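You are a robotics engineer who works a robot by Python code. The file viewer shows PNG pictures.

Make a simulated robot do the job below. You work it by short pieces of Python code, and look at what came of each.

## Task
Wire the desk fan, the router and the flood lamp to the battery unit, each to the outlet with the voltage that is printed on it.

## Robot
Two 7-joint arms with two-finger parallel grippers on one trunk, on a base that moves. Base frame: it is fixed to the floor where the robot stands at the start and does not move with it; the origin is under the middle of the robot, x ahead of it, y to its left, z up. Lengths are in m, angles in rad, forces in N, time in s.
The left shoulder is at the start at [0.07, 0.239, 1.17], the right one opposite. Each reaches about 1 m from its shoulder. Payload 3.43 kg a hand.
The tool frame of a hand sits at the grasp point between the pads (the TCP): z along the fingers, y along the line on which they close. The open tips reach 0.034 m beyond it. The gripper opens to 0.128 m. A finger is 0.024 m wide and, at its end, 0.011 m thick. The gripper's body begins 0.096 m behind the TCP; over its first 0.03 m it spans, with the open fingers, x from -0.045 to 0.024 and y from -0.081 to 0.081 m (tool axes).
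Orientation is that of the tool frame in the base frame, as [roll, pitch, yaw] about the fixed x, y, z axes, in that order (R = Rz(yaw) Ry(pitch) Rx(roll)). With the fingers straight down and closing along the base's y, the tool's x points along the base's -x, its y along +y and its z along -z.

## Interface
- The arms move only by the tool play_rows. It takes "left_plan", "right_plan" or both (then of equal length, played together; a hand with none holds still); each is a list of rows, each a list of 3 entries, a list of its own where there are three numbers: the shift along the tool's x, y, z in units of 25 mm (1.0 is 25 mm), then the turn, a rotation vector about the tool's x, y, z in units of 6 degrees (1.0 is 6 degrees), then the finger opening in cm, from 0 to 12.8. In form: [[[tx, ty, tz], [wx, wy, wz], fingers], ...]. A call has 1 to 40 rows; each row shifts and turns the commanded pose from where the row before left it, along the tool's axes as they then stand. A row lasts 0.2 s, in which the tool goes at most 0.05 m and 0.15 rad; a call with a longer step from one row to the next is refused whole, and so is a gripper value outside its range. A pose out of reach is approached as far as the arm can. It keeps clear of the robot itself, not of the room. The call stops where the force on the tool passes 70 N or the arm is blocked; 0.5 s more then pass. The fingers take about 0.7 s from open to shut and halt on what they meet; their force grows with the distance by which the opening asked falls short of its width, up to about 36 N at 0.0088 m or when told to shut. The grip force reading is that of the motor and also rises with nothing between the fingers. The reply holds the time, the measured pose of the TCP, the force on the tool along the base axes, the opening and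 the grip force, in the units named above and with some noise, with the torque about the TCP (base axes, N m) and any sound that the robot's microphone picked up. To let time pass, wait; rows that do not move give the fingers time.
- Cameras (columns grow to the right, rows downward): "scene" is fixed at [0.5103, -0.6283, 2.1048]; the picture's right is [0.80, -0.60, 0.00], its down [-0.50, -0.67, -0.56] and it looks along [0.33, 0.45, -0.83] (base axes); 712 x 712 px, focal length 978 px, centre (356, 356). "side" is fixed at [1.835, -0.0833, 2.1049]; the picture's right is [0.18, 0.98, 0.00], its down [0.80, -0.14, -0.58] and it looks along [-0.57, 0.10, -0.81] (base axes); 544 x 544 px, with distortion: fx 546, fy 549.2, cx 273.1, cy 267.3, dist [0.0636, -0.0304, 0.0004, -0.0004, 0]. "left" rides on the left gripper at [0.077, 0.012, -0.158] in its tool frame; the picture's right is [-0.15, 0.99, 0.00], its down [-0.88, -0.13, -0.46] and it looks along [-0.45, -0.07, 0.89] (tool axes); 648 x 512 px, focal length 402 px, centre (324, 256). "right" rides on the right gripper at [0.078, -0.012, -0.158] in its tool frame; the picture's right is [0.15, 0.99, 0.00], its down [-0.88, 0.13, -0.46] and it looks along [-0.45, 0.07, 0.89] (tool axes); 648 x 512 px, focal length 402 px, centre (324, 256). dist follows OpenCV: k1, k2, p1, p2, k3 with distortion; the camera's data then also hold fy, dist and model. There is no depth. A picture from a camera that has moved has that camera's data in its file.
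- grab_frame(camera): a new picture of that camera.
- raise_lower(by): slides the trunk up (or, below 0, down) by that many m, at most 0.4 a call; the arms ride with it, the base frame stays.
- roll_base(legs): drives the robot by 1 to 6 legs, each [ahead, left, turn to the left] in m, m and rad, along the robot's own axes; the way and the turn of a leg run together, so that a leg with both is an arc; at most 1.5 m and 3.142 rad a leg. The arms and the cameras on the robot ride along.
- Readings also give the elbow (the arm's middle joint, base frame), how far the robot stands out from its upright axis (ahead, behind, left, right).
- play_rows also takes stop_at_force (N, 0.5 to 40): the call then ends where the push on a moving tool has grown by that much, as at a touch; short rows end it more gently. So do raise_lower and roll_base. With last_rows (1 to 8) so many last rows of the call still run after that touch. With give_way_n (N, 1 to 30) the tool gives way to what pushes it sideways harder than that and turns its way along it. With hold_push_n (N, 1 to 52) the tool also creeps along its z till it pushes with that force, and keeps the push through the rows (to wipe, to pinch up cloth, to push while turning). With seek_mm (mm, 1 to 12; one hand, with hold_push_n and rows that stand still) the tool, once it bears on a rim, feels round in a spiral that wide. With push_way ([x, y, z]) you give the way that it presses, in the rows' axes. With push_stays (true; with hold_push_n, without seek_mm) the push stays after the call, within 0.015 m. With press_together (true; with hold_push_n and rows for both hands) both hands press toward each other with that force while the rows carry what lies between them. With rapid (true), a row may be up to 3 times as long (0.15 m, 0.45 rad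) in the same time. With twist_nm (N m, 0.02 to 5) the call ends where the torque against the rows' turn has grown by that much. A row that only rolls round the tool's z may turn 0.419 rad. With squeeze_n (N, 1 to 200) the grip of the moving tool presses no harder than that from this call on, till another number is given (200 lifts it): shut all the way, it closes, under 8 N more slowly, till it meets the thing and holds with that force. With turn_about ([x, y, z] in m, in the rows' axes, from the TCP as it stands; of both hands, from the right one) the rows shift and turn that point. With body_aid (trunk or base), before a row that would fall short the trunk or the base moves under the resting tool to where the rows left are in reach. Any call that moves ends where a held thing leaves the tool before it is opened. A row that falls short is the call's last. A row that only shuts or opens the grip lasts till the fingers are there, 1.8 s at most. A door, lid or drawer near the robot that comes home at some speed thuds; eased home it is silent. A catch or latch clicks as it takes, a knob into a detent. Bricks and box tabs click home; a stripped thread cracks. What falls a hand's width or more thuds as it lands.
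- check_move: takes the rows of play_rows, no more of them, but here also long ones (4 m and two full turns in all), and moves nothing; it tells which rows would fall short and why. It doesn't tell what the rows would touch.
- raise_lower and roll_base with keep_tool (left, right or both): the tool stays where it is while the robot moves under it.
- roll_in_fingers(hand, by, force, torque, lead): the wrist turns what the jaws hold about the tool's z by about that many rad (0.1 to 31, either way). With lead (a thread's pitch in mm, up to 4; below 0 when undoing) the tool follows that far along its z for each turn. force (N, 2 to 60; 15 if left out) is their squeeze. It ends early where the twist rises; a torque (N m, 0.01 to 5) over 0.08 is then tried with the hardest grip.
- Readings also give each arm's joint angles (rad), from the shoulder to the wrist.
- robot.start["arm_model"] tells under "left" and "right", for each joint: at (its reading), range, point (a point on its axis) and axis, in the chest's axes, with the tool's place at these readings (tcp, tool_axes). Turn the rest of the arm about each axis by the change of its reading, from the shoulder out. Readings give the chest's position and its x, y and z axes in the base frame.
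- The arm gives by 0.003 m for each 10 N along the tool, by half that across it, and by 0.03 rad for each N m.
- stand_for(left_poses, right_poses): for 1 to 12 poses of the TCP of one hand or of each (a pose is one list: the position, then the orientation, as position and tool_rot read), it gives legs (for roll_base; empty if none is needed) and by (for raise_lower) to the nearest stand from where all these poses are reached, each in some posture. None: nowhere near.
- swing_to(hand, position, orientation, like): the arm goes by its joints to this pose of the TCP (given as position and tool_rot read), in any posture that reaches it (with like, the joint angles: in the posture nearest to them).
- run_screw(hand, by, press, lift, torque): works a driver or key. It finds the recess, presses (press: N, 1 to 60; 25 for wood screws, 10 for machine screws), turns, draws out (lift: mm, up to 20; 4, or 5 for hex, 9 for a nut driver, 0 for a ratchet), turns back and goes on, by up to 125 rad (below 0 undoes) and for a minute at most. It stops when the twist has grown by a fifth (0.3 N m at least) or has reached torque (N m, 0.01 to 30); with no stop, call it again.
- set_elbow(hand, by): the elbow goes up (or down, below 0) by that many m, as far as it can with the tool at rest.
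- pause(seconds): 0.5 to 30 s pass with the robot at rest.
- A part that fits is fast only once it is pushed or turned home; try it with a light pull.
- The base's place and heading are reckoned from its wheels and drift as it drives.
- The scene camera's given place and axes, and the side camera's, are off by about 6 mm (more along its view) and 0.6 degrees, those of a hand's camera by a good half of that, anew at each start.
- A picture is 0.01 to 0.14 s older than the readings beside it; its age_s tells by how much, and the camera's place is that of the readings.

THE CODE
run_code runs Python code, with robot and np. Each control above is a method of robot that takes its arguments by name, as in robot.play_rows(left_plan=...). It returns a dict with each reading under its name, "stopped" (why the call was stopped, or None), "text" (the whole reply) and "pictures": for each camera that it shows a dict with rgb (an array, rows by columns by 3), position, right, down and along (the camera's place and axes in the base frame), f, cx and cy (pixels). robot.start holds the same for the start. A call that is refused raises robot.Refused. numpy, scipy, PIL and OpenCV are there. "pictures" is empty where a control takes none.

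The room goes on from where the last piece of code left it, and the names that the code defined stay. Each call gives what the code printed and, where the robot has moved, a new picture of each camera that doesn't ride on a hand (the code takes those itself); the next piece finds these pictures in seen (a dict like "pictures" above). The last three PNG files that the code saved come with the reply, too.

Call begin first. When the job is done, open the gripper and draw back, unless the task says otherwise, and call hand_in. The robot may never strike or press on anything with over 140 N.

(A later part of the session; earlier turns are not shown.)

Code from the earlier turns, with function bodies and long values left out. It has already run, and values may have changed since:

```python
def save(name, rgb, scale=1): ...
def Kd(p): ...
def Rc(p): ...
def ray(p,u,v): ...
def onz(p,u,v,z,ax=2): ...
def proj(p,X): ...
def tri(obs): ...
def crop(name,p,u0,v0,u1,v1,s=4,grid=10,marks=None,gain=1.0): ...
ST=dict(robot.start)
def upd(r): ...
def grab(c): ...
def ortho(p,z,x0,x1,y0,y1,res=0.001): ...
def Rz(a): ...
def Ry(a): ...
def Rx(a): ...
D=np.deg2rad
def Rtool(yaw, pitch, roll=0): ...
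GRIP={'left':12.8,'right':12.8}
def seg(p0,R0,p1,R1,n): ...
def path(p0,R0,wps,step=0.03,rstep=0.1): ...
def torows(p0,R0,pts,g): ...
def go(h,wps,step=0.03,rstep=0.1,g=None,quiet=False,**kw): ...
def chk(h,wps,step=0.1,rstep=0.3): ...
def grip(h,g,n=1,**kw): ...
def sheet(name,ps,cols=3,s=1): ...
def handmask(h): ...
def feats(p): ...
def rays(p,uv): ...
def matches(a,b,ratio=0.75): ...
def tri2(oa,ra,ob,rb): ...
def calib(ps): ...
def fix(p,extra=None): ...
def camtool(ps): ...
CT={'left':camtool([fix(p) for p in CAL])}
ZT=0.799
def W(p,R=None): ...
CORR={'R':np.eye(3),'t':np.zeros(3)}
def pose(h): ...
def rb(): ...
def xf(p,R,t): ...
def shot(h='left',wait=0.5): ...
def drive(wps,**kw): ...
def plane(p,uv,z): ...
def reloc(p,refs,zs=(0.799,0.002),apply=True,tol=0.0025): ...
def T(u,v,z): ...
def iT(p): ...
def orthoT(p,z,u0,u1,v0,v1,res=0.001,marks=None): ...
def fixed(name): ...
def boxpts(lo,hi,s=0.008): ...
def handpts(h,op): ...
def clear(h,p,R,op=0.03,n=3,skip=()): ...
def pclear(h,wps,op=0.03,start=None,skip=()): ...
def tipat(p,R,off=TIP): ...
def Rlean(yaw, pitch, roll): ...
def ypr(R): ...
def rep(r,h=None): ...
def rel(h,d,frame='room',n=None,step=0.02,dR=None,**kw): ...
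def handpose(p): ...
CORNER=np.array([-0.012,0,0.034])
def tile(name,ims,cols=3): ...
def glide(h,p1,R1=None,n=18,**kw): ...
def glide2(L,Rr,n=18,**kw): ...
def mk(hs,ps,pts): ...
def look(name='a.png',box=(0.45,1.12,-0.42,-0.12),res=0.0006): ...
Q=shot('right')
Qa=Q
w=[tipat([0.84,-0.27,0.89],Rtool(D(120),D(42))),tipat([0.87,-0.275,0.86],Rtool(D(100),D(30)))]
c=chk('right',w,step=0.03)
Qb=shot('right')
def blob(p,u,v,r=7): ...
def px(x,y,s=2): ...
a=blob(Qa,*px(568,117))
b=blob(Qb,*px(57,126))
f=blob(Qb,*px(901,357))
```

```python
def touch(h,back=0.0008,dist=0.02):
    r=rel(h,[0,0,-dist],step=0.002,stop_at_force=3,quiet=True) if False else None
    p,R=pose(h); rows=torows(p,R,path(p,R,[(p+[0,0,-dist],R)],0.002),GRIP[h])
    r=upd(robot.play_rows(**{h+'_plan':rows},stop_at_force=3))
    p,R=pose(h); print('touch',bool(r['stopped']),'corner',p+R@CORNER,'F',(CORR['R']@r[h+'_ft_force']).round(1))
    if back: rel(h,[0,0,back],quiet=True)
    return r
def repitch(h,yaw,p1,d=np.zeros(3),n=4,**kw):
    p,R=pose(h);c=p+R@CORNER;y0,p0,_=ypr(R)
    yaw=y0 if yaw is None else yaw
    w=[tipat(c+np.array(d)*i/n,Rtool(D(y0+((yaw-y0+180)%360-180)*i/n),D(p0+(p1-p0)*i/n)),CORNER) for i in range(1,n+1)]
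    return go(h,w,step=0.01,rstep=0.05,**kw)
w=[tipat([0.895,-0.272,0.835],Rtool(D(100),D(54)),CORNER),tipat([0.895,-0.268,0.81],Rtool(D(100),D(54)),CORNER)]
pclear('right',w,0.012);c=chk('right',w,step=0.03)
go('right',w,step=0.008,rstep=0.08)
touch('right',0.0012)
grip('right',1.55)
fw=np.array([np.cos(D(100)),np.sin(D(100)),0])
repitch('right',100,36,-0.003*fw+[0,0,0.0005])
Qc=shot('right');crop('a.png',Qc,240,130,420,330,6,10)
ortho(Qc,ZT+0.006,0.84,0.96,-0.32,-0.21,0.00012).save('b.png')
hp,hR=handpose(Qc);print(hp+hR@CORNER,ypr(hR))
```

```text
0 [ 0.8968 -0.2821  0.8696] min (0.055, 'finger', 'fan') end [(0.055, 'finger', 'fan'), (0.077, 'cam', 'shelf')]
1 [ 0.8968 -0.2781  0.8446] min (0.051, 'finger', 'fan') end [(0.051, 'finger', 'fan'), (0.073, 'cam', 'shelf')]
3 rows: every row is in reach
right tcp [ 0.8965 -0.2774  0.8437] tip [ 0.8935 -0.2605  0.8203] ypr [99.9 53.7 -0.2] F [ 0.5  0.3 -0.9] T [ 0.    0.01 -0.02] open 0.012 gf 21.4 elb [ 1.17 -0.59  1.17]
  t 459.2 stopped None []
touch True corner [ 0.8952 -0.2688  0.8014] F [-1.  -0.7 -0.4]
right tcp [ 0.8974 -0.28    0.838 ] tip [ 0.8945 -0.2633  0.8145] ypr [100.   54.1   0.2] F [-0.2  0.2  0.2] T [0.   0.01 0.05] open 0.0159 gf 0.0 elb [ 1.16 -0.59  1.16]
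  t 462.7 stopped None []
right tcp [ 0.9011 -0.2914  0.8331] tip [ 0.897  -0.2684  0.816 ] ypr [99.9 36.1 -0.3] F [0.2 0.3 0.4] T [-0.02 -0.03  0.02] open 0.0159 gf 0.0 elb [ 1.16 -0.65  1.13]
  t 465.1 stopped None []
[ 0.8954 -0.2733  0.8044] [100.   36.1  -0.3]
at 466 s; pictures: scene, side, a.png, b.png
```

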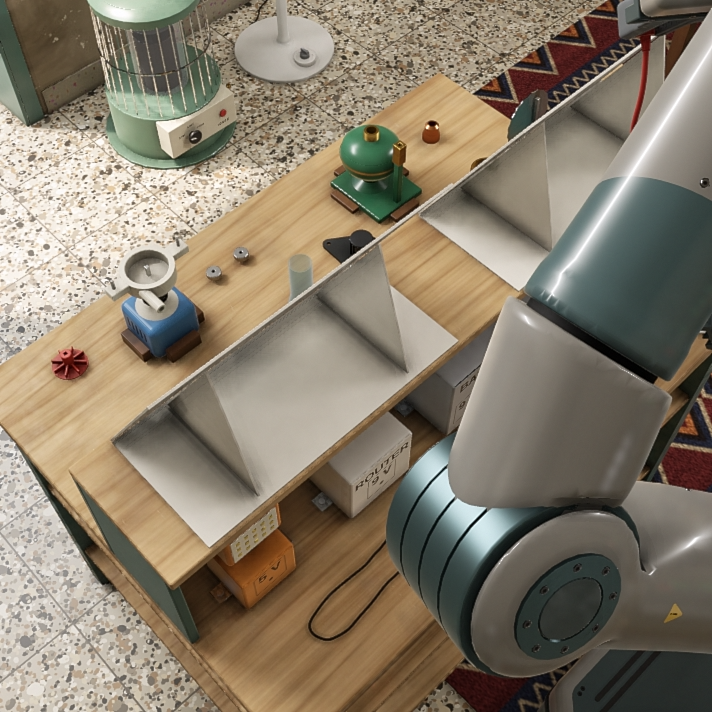

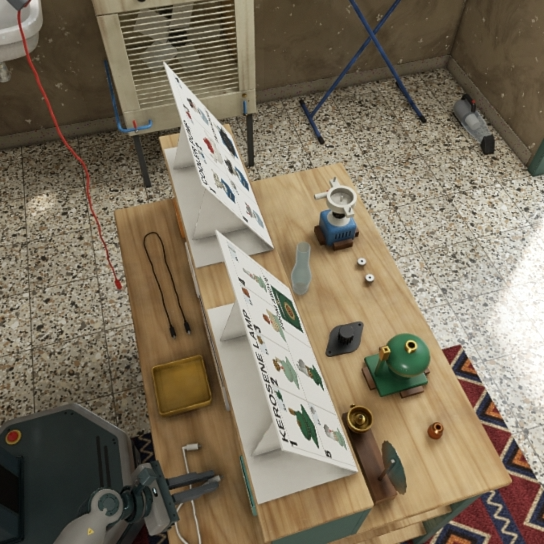

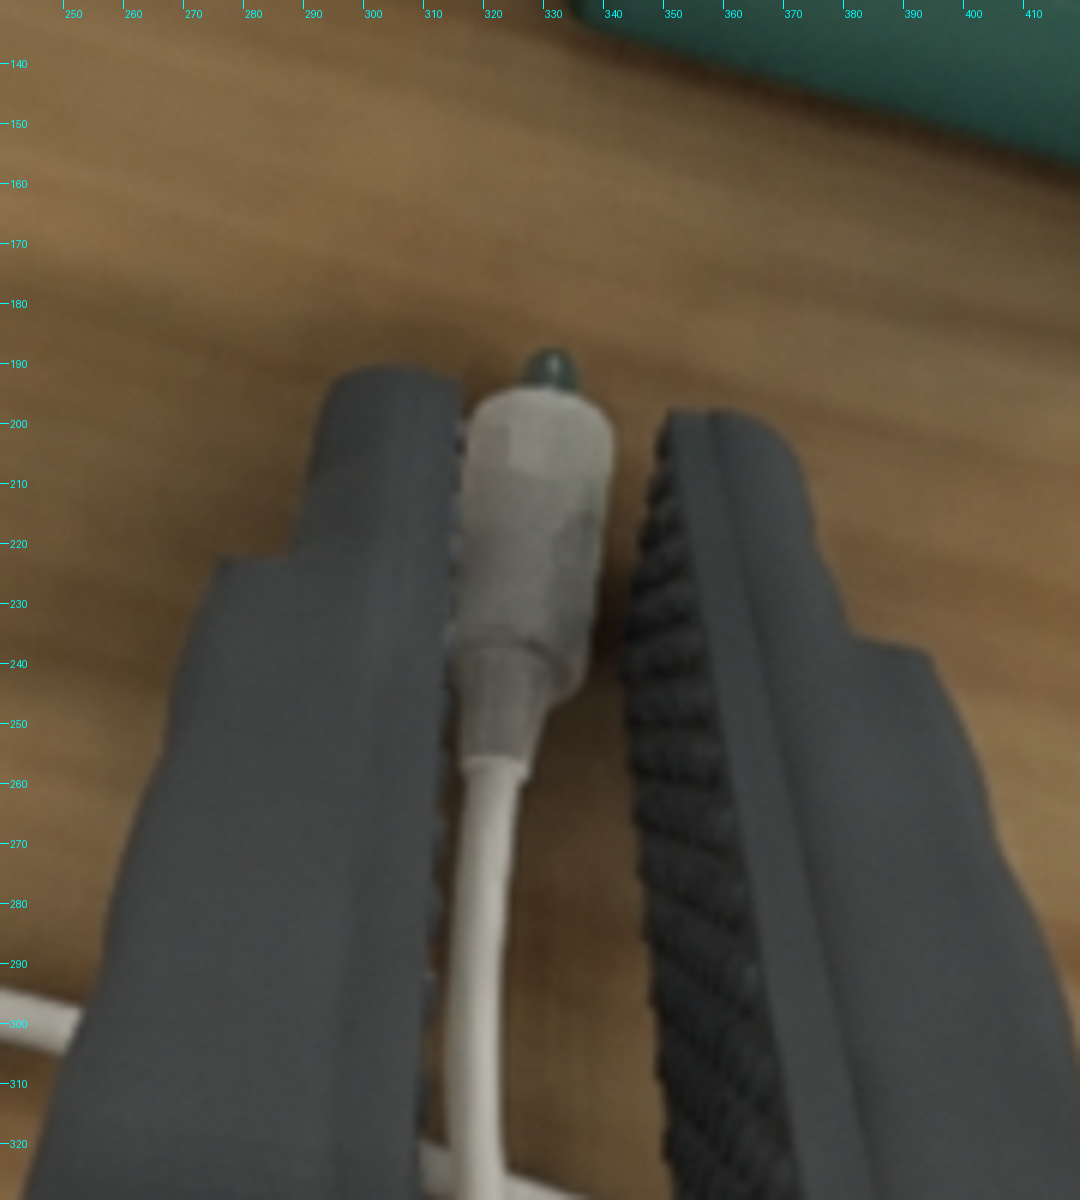

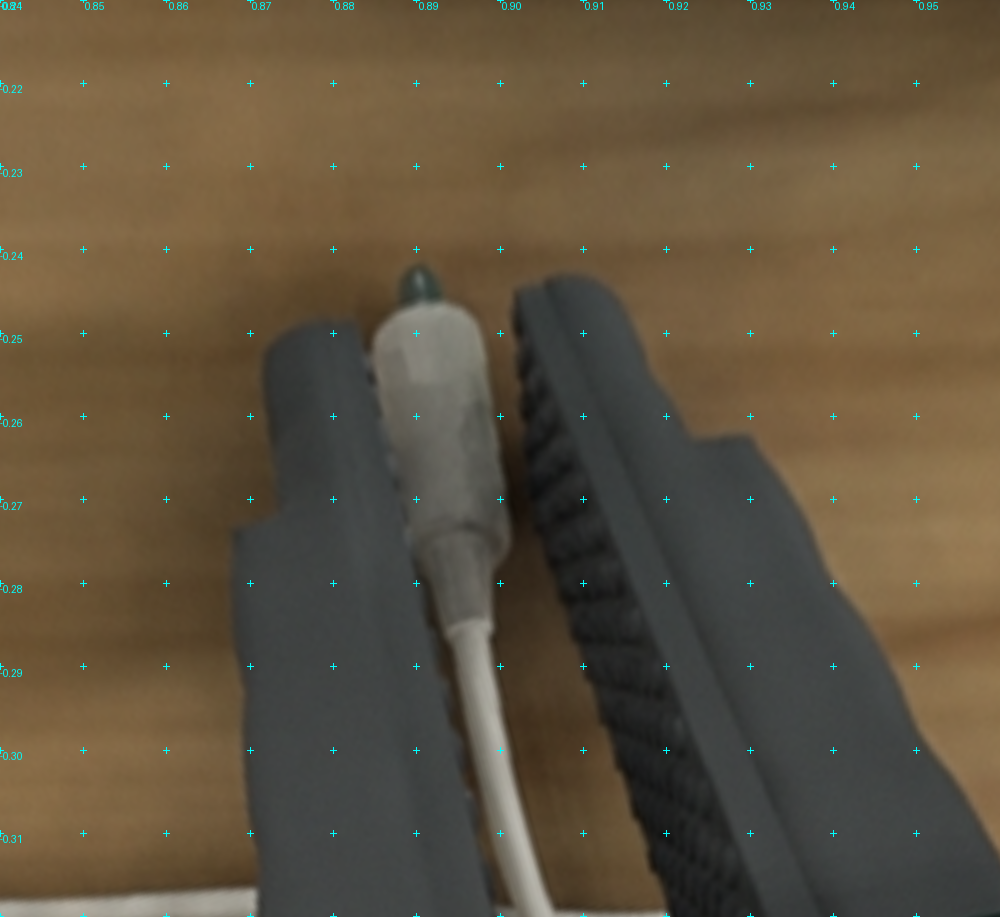

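```python
rel('right',0.0033*fw+[-0.0007,0,0],quiet=True)
touch('right',0.0006)
grip('right',0.0,squeeze_n=200)
Qd=shot('right')
hp,hR=handpose(Qd);print(hp+hR@CORNER,ypr(hR))
rel('right',[0,0,0.03],step=0.008)
Qe=shot('right')
tile('a.png',[crop(None,Qd,290,165,380,285,8,10),crop(None,Qe,290,165,380,285,8,10)],2)
save('b.png',Qe['rgb'],2)
```

```text
touch True corner [ 0.8939 -0.269   0.8007] F [ 0.1  0.4 -0.6]
right tcp [ 0.8977 -0.2889  0.8305] tip [ 0.8936 -0.2657  0.8135] ypr [99.9 36.  -0.2] F [-0.7  0.1 -0.3] T [-0.01 -0.01  0.02] open 0.0117 gf 36.2 elb [ 1.16 -0.66  1.12]
  t 469.2 stopped None []
[ 0.8946 -0.2708  0.8   ] [99.9 36.  -0.2]
right tcp [ 0.8989 -0.2891  0.8613] tip [ 0.8947 -0.266   0.8443] ypr [100.   36.   -0.3] F [ 0.1 -0.1 -0.3] T [ 0.03 -0.    0.04] open 0.0117 gf 36.1 elb [ 1.17 -0.65  1.14]
  t 471.0 stopped None []
at 472 s; pictures: scene, side, a.png, b.png
```

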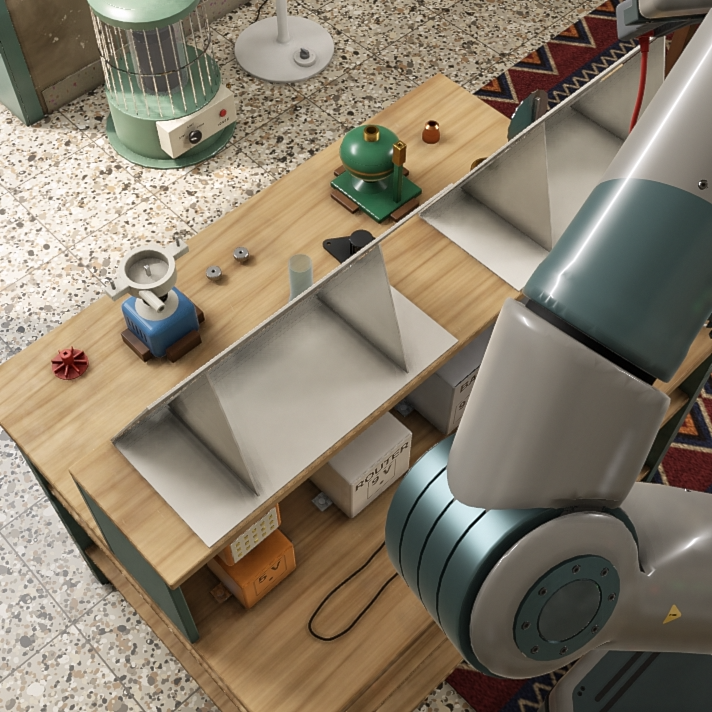

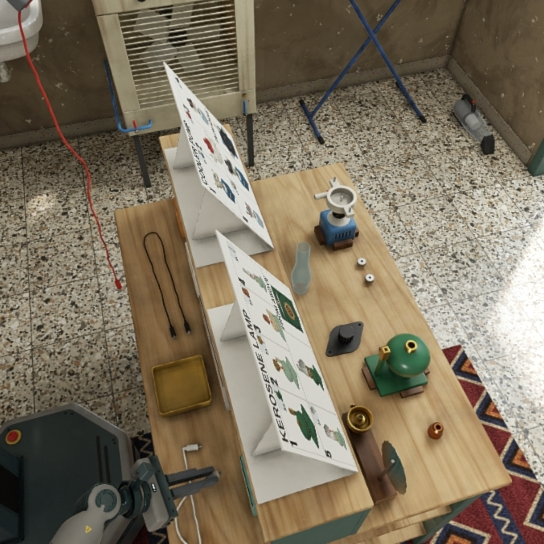

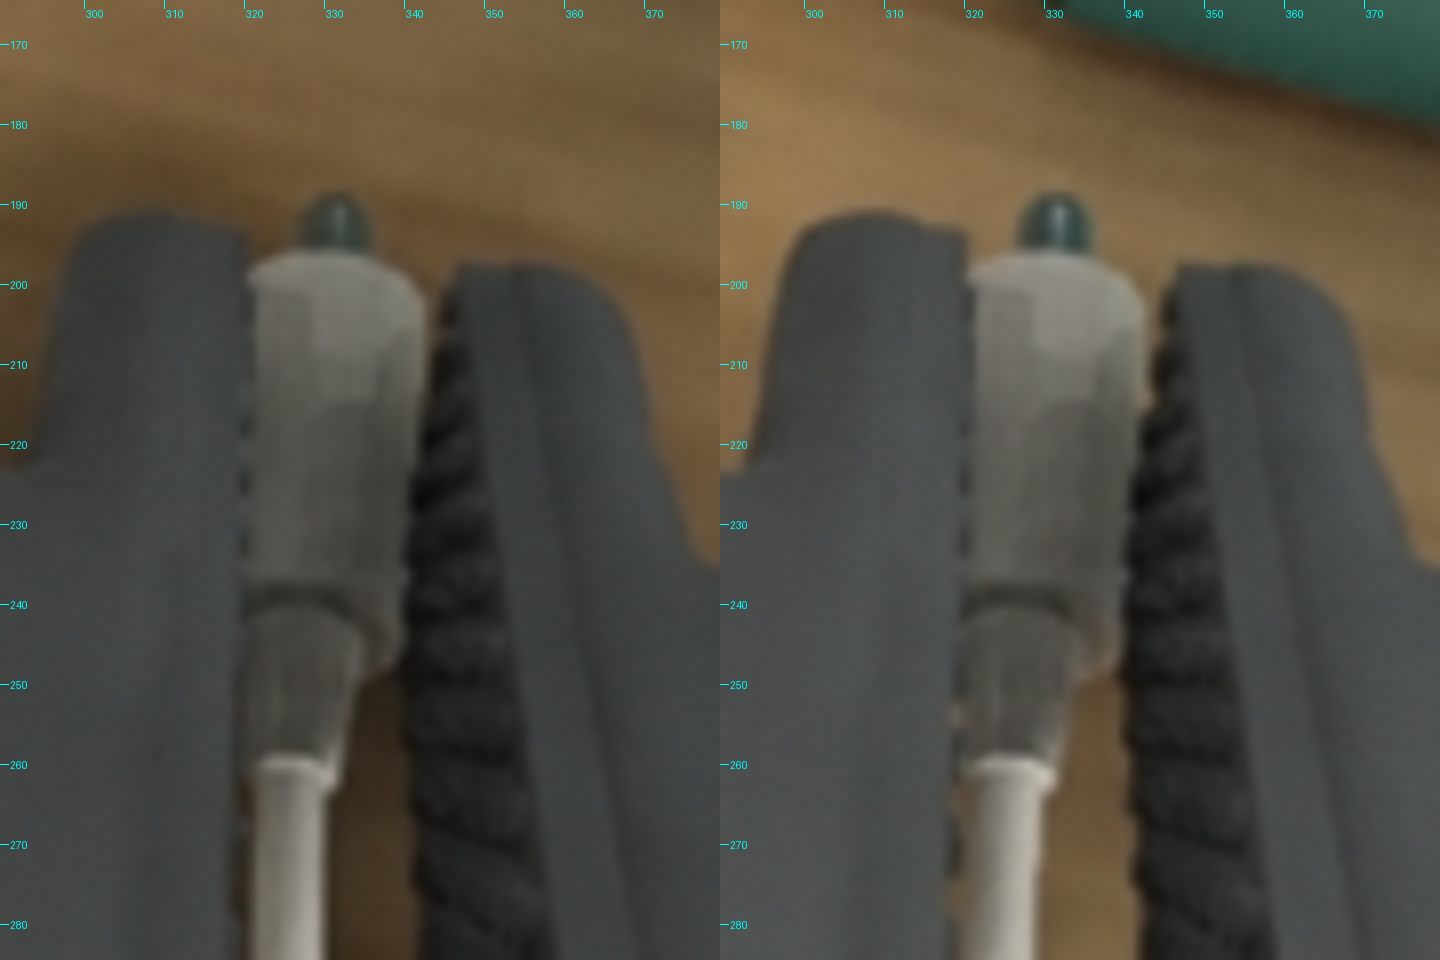

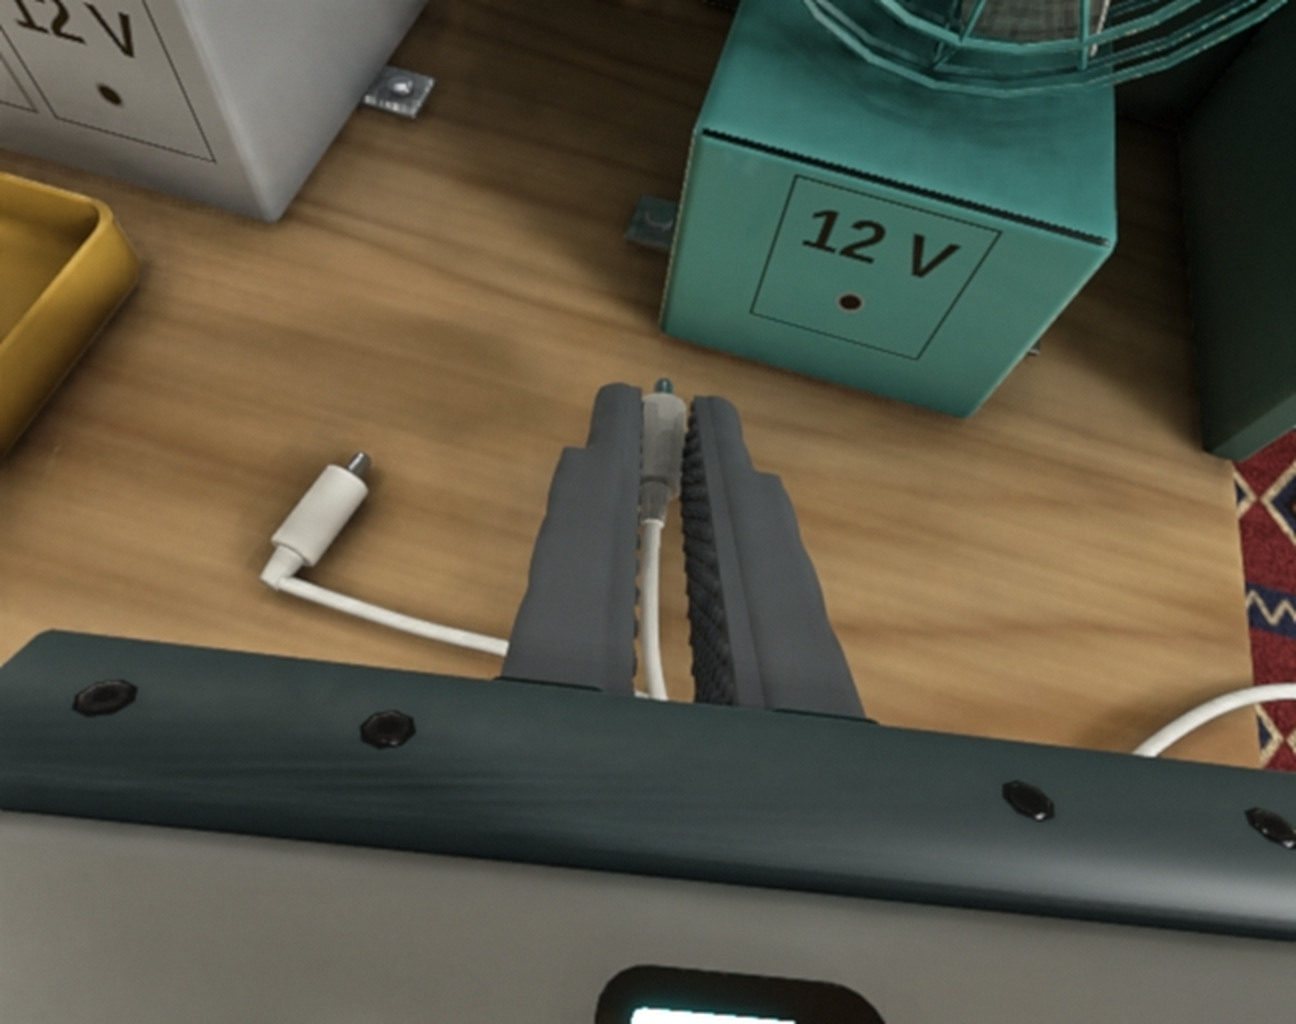

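```python
ZT=0.7995
hp,hR=handpose(Qd);zc=(hp+hR@CORNER)[2]
fw=hR@[0,0,1];fw[2]=0;fw/=np.linalg.norm(fw)
ball=onz(Qd,331.6,193.0,zc+0.0054); tipw=ball+0.0025*fw
PT={'right':hR.T@(tipw-hp)};PA={'right':hR.T@fw}
print('tip in tool',PT,PA,'ahead of corner',(tipw-hp-hR@CORNER)@fw)
a=onz(Qe,*px(668,331),ZT);b=onz(Qe,*px(962,416),ZT);c=onz(Qe,*px(272,222),ZT);print(a,b,c,np.rad2deg(np.arctan2(*(b-a)[1::-1])),np.rad2deg(np.arctan2(*(b-c)[1::-1])))
a=onz(Qe,*px(751,311),-0.196,1);b=onz(Qe,*px(918,359),-0.196,1);print('frame bottom',a,b)
f2=blob(Qe,*px(849,302));print(onz(Qe,*f2,-0.196,1),tri([(Qb,*f),(Qe,*f2)]))
def plugpose(p):
    hp,hR=handpose(p);h=p['hand'];return hp+hR@PT[h],hR@PA[h]
print(plugpose(Qe))
def moveplug(h,target,yaw=None,pitch=None,ref=None,**kw):
    # shift the plug's tip to target (in the frame of picture ref) and set the heading of the hand
    hp,hR=handpose(ref); y0,p0,r0=ypr(hR)
    R1=Rtool(D(y0 if yaw is None else yaw),D(p0 if pitch is None else pitch)) if (yaw is not None or pitch is not None) else hR
    p1=np.array(target)-R1@PT[h]
    rows=torows(hp,hR,path(hp,hR,[(p1,R1)],kw.pop('step',0.008),0.06),GRIP[h])
    r=upd(robot.play_rows(**{h+'_plan':rows},**kw));rep(r,h);return r
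moveplug('right',[0.934,-0.206,0.8355],90.5,36,Qe)
Qf=shot('right');save('b.png',Qf['rgb'],2);crop('a.png',Qf,270,120,400,250,8,10,proj(CT['right'],PT['right']))
print(plugpose(Qf))
```

```text
tip in tool {'right': array([ 0.0084, -0.0003,  0.0529])} {'right': array([ 0.5877, -0.0031,  0.809 ])} ahead of corner 0.027304955608344658
[ 0.8844 -0.1971  0.7995] [ 0.9876 -0.1965  0.7995] [ 0.7447 -0.2002  0.7995] 0.32817224943108886 0.8669727911276013
frame bottom [ 0.9089 -0.196   0.8187] [ 0.9637 -0.196   0.8191]
[ 0.936  -0.196   0.8342] (array([ 0.9355, -0.1962,  0.835 ]), array([0.0006, 0.0006]))
(array([ 0.8904, -0.2441,  0.8361]), array([-0.1746,  0.9846,  0.001 ]))
right tcp [ 0.9341 -0.2519  0.8605] tip [ 0.9338 -0.2285  0.8434] ypr [90.8 36.1  0. ] F [-0.1 -0.1  0. ] T [-0.01  0.02 -0.03] open 0.0117 gf 36.5 elb [ 1.16 -0.64  1.14]
  t 473.4 stopped None []
(array([ 0.9328, -0.2046,  0.8359]), array([-0.0156,  0.9999, -0.0038]))
at 474 s; pictures: scene, side, b.png, a.png
```

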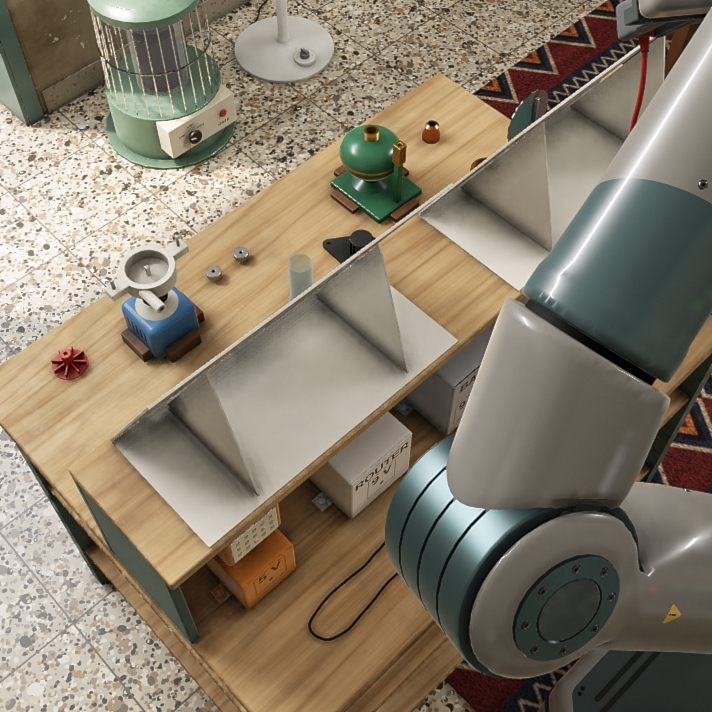

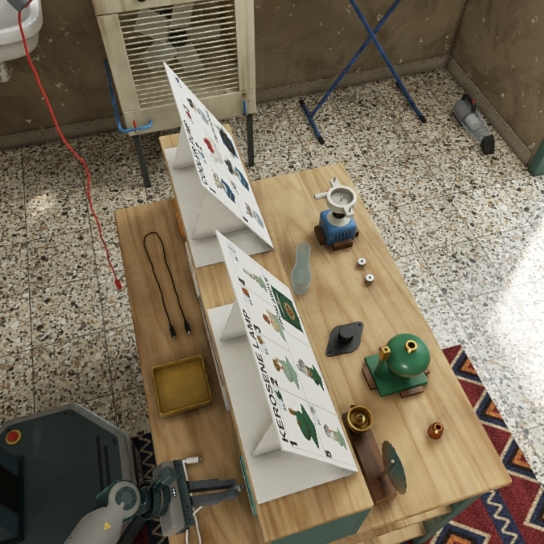

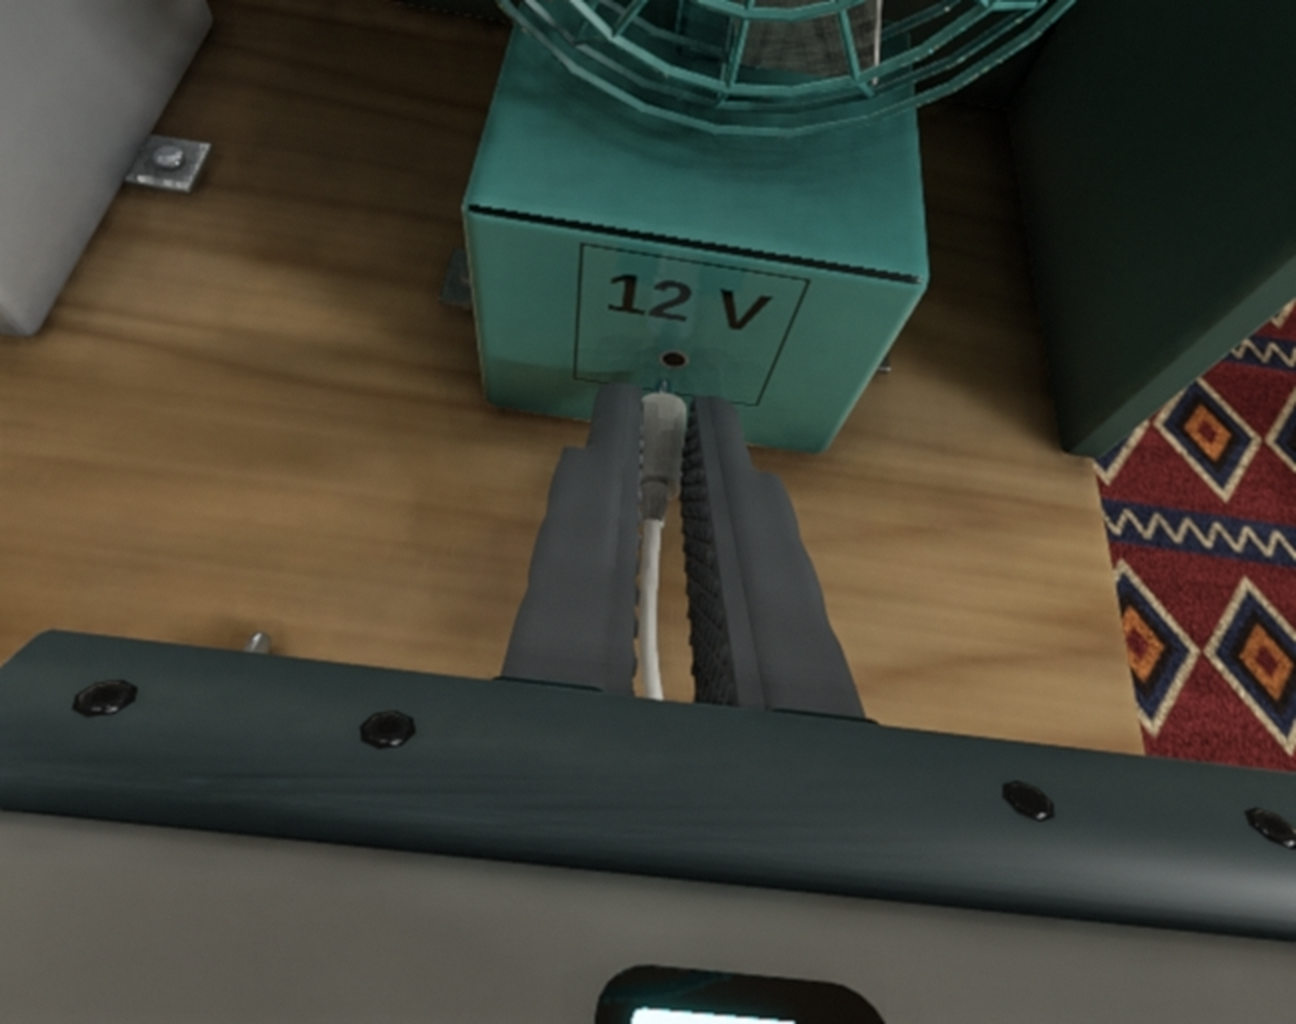

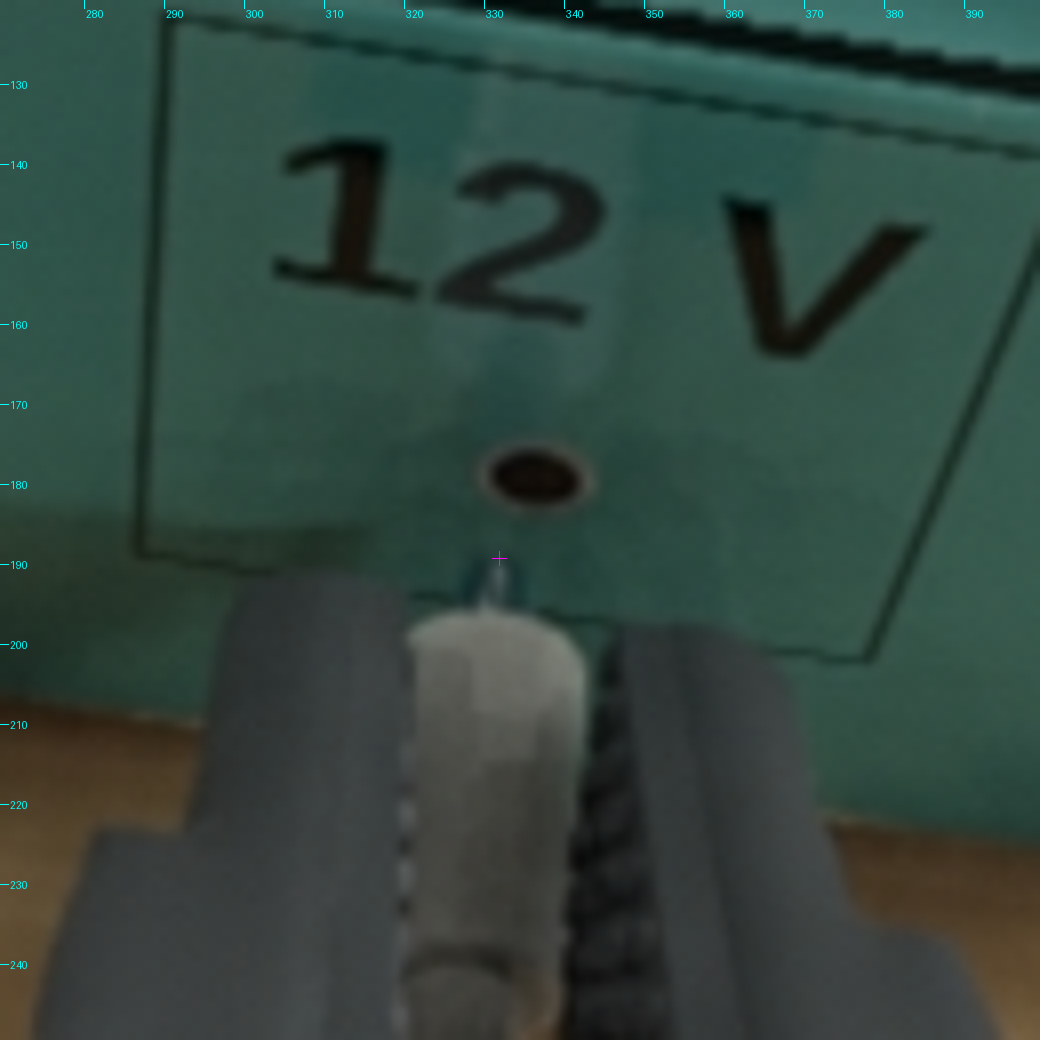

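```python
f3=blob(Qf,336.4,179.2,9);print(f3,tri([(Qb,*f),(Qe,*f2),(Qf,*f3)]))
vf=(onz(Qf,*px(492,404),ZT)[1]+onz(Qf,*px(818,451),ZT)[1])/2;print('face',onz(Qf,*px(492,404),ZT),onz(Qf,*px(818,451),ZT))
sk=onz(Qf,*f3,-0.196,1);print('socket',sk,'by height',onz(Qf,*f3,0.835),'plug',plugpose(Qf)[0])
moveplug('right',sk+[0,-0.003,0],ref=Qf,step=0.003)
Qg=shot('right');crop('a.png',Qg,300,165,365,225,14,10,proj(CT['right'],PT['right']))
print(plugpose(Qg))
def push(h,dist,force,step=0.001):
    rows=[[(PA[h]*step/0.025*np.sign(dist)).tolist(),[0,0,0],float(GRIP[h])]]*int(round(abs(dist)/step))
    p0,R0=pose(h)
    r=upd(robot.play_rows(**{h+'_plan':rows},stop_at_force=force));p1,_=pose(h)
    rep(r,h);print('  went',(p1-p0).round(4));return r
```

```text
[336.4267 179.3729] (array([ 0.9347, -0.1992,  0.838 ]), array([0.0005, 0.0007, 0.0002]))
face [ 0.8827 -0.1977  0.7995] [ 0.9871 -0.196   0.7995]
socket [ 0.9348 -0.196   0.8339] by height [ 0.9347 -0.1969  0.835 ] plug [ 0.9328 -0.2046  0.8359]
right tcp [ 0.935  -0.247   0.8597] tip [ 0.9347 -0.2236  0.8426] ypr [90.7 36.1  0.1] F [-0.7 -1.4 -0.2] T [-0.04 -0.01 -0.01] open 0.0117 gf 35.5 elb [ 1.16 -0.63  1.13]
  t 475.1 stopped None []
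(array([ 0.9342, -0.2024,  0.8338]), array([-0.0145,  0.9999, -0.0053]))
at 476 s; pictures: scene, side, a.png
```

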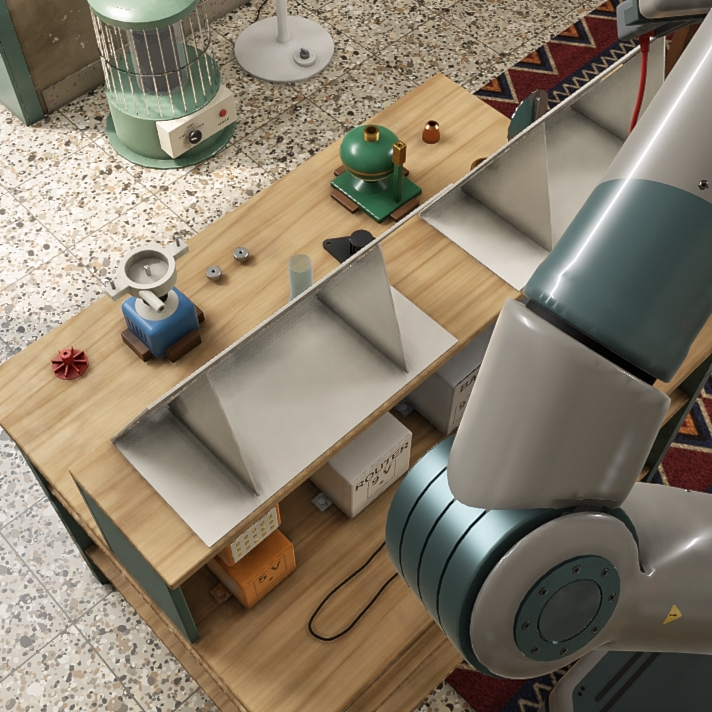

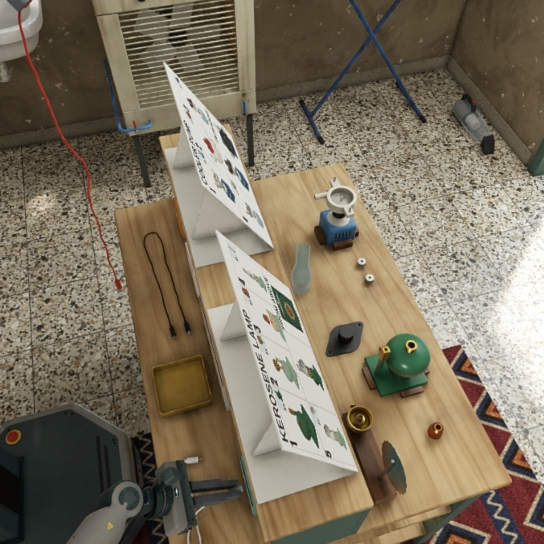

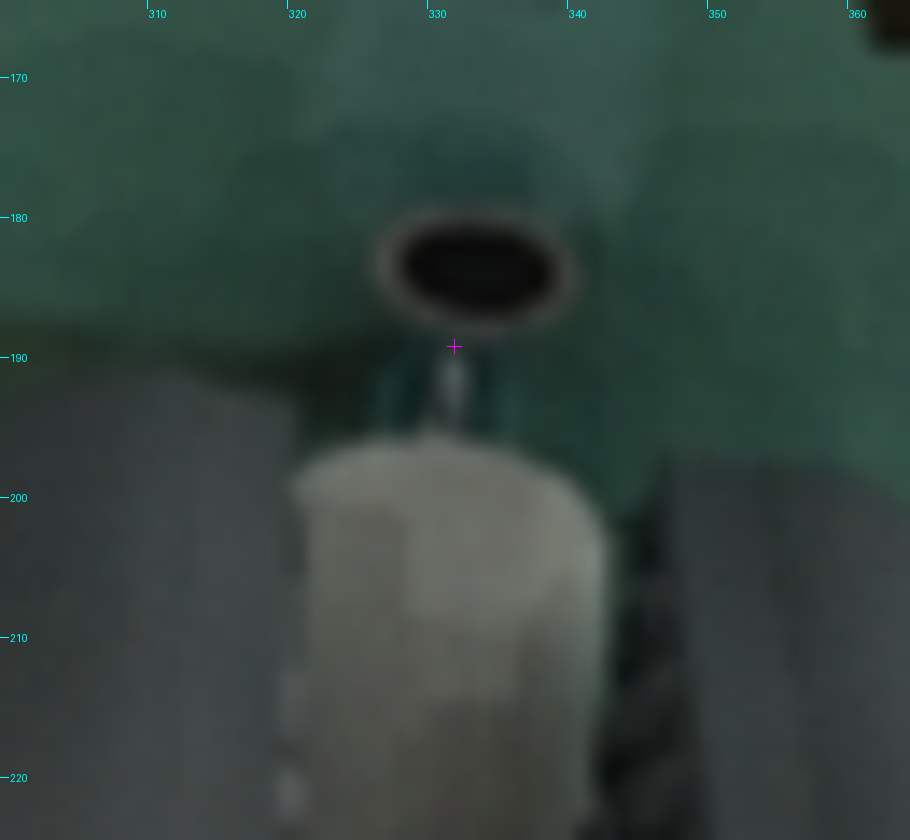

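```python
rel('right',[0.0006,0,0],quiet=True)
r=push('right',0.016,4)
Qh=shot('right');crop('a.png',Qh,300,165,365,225,14,10,proj(CT['right'],PT['right']))
print(plugpose(Qh))
```

```text
right tcp [ 0.9354 -0.2469  0.86  ] tip [ 0.935  -0.2236  0.8427] ypr [90.9 36.6 -0.1] F [-0.7 -2.7 -0.2] T [-0.09  0.04  0.02] open 0.0117 gf 36.3 elb [ 1.16 -0.63  1.14]
  t 477.3 stopped stopped in row 5 (right hand): the force on the tool changed by as much as was asked; the commanded pose now lies on the row's line, as far along as the tool got ["stopped in row 5 (right hand): the force on the tool changed by as much as was asked; the commanded pose now lies on the row's line, as far along as the tool got"]
  went [0.0005 0.0001 0.0004]
(array([ 0.9342, -0.201 ,  0.8339]), array([-0.0138,  0.9999, -0.0012]))
at 478 s; pictures: scene, side, a.png
```

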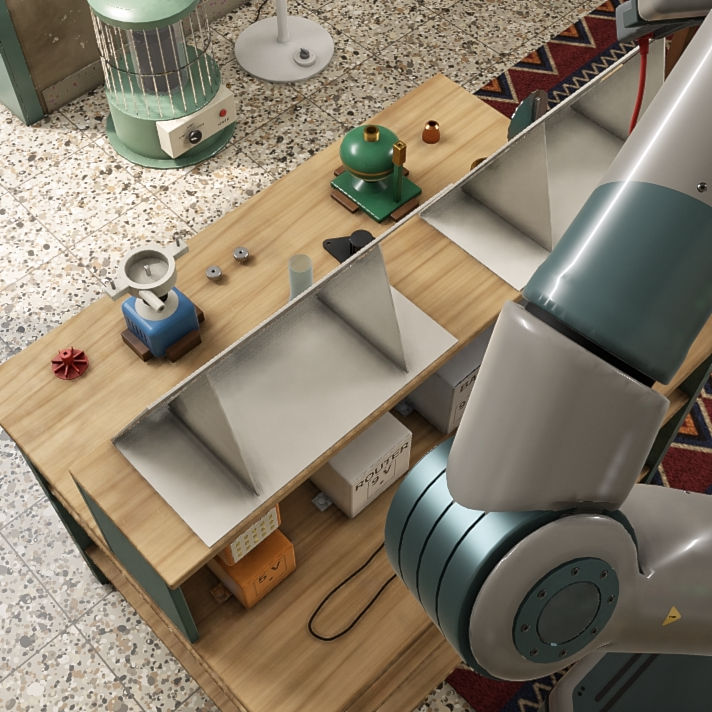

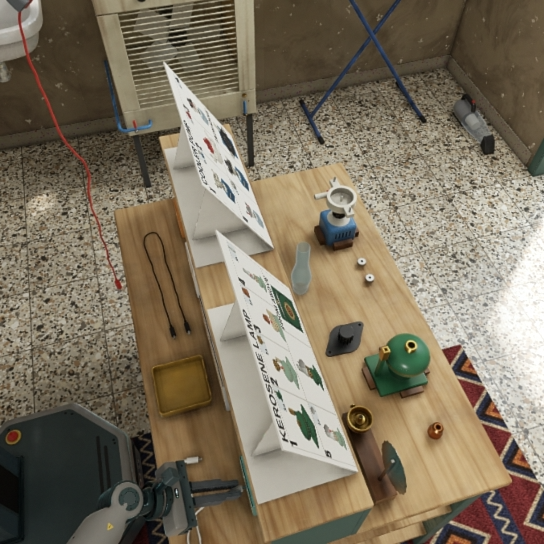

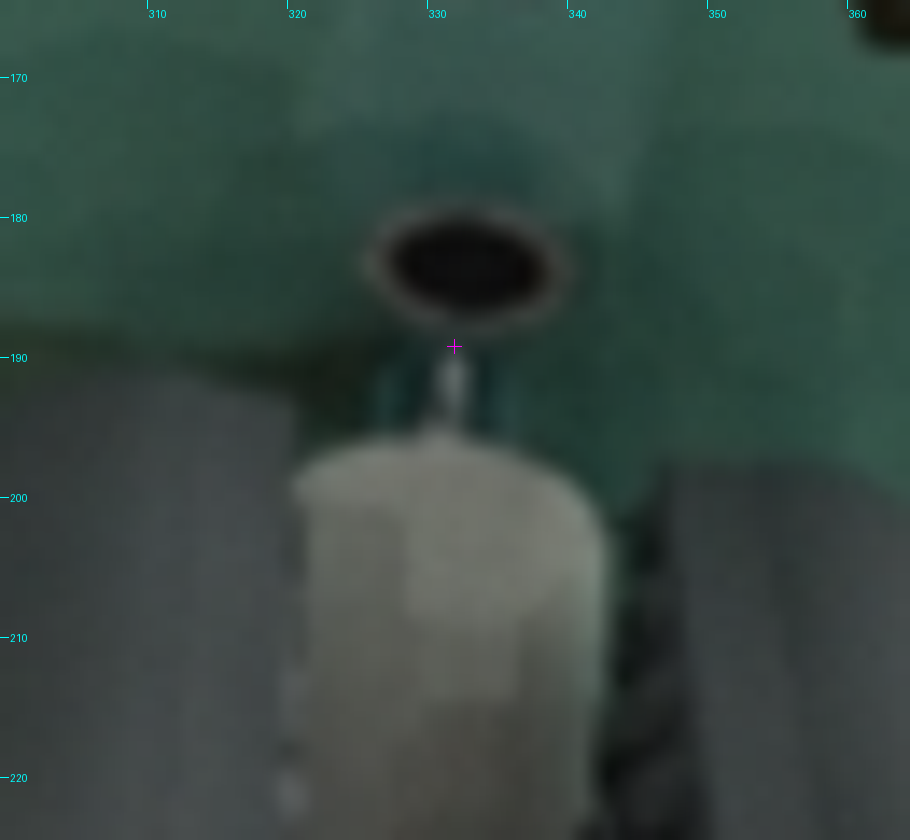

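```python
rel('right',[0,-0.003,0],quiet=True);rel('right',[0,0,0.0057],step=0.003,quiet=True)
r=push('right',0.016,4)
Qh=shot('right');crop('a.png',Qh,300,165,365,225,14,10,proj(CT['right'],PT['right']))
print(plugpose(Qh))
```

```text
right tcp [ 0.9356 -0.243   0.8641] tip [ 0.9353 -0.2195  0.847 ] ypr [90.8 36.  -0.2] F [-0.6  0.9 -0.7] T [-0.04  0.01  0.01] open 0.0117 gf 36.2 elb [ 1.16 -0.63  1.14]
  t 482.3 stopped stopped in row 9 (right hand): the force on the tool changed by as much as was asked; the commanded pose now lies on the row's line, as far along as the tool got ["stopped in row 9 (right hand): the force on the tool changed by as much as was asked; the commanded pose now lies on the row's line, as far along as the tool got"]
  went [-0.0003  0.0064 -0.0004]
(array([ 0.9341, -0.1978,  0.8396]), array([-0.0171,  0.9999, -0.001 ]))
at 483 s; pictures: scene, side, a.png
```

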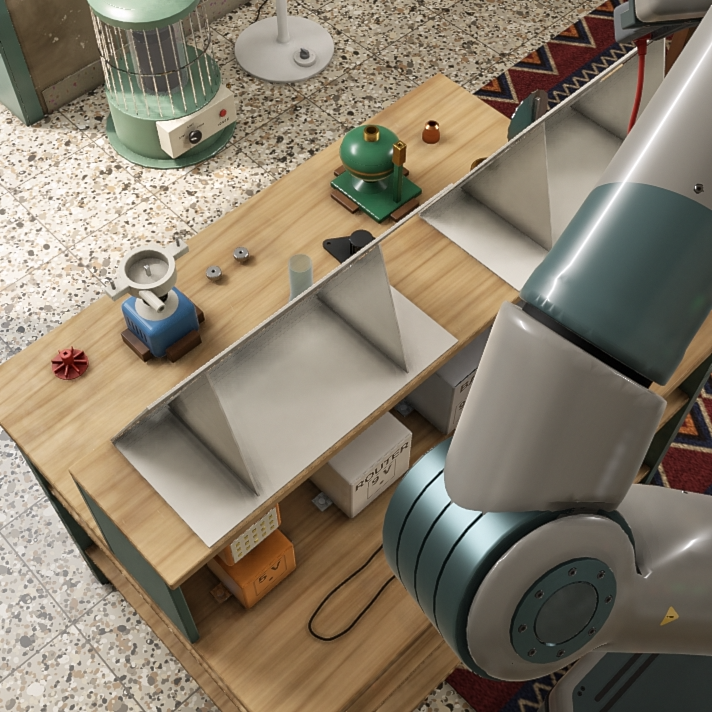

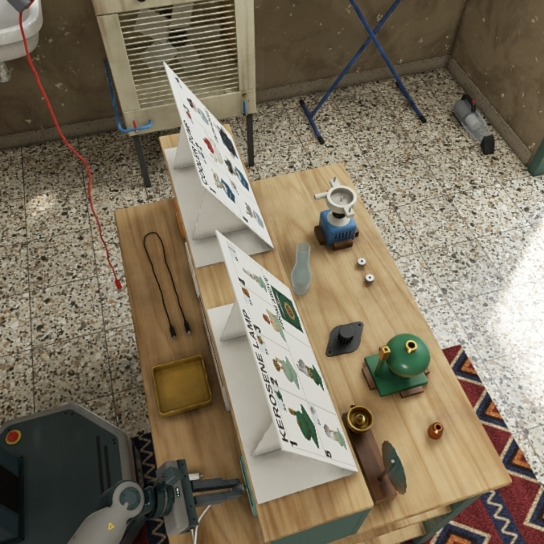

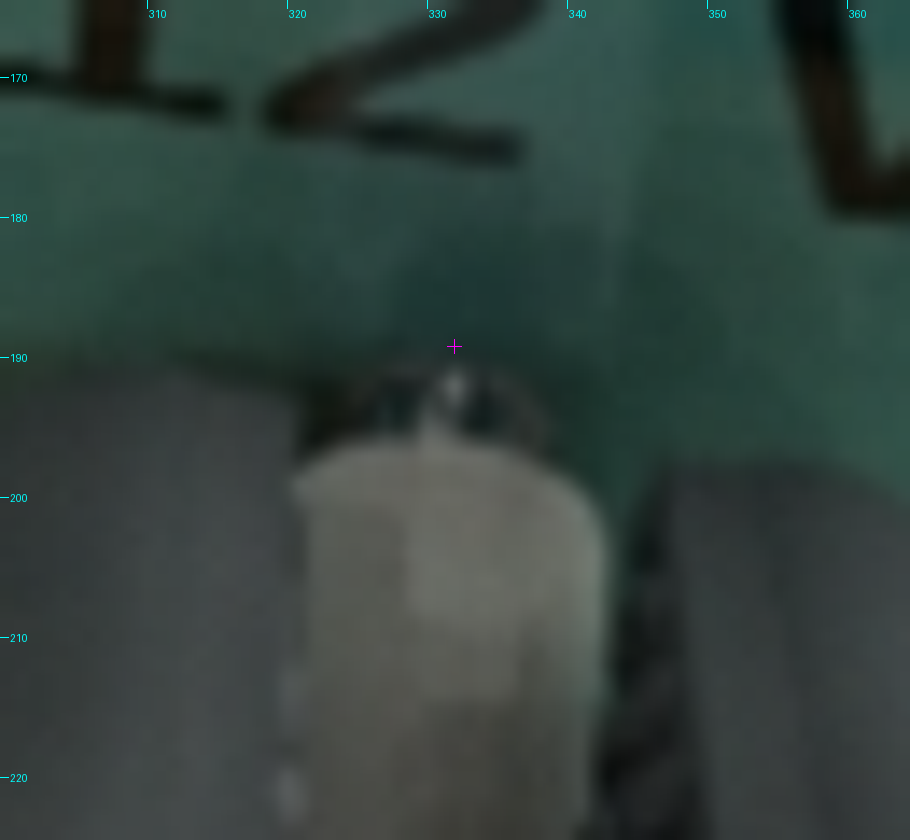

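```python
r=push('right',0.014,15)
Qi=shot('right');print(ST['right_ft_force'],ST['right_ft_torque']);crop('a.png',Qi,300,165,365,225,14,10,proj(CT['right'],PT['right']))
print(plugpose(Qi))
```

```text
right tcp [ 0.9363 -0.2379  0.8651] tip [ 0.9358 -0.2146  0.8478] ypr [90.9 36.5 -0.3] F [ -0.6 -15.1   2.8] T [-0.24  0.02  0.08] open 0.0116 gf 36.2 elb [ 1.16 -0.63  1.14]
  t 485.9 stopped None ['heard: snap']
  went [0.0006 0.0051 0.0011]
[0.0, -16.0, 2.7] [-0.22, 0.0, 0.03]
(array([ 0.9339, -0.1916,  0.8397]), array([-0.0203,  0.9997, -0.0089]))
at 487 s; pictures: scene, side, a.png
```

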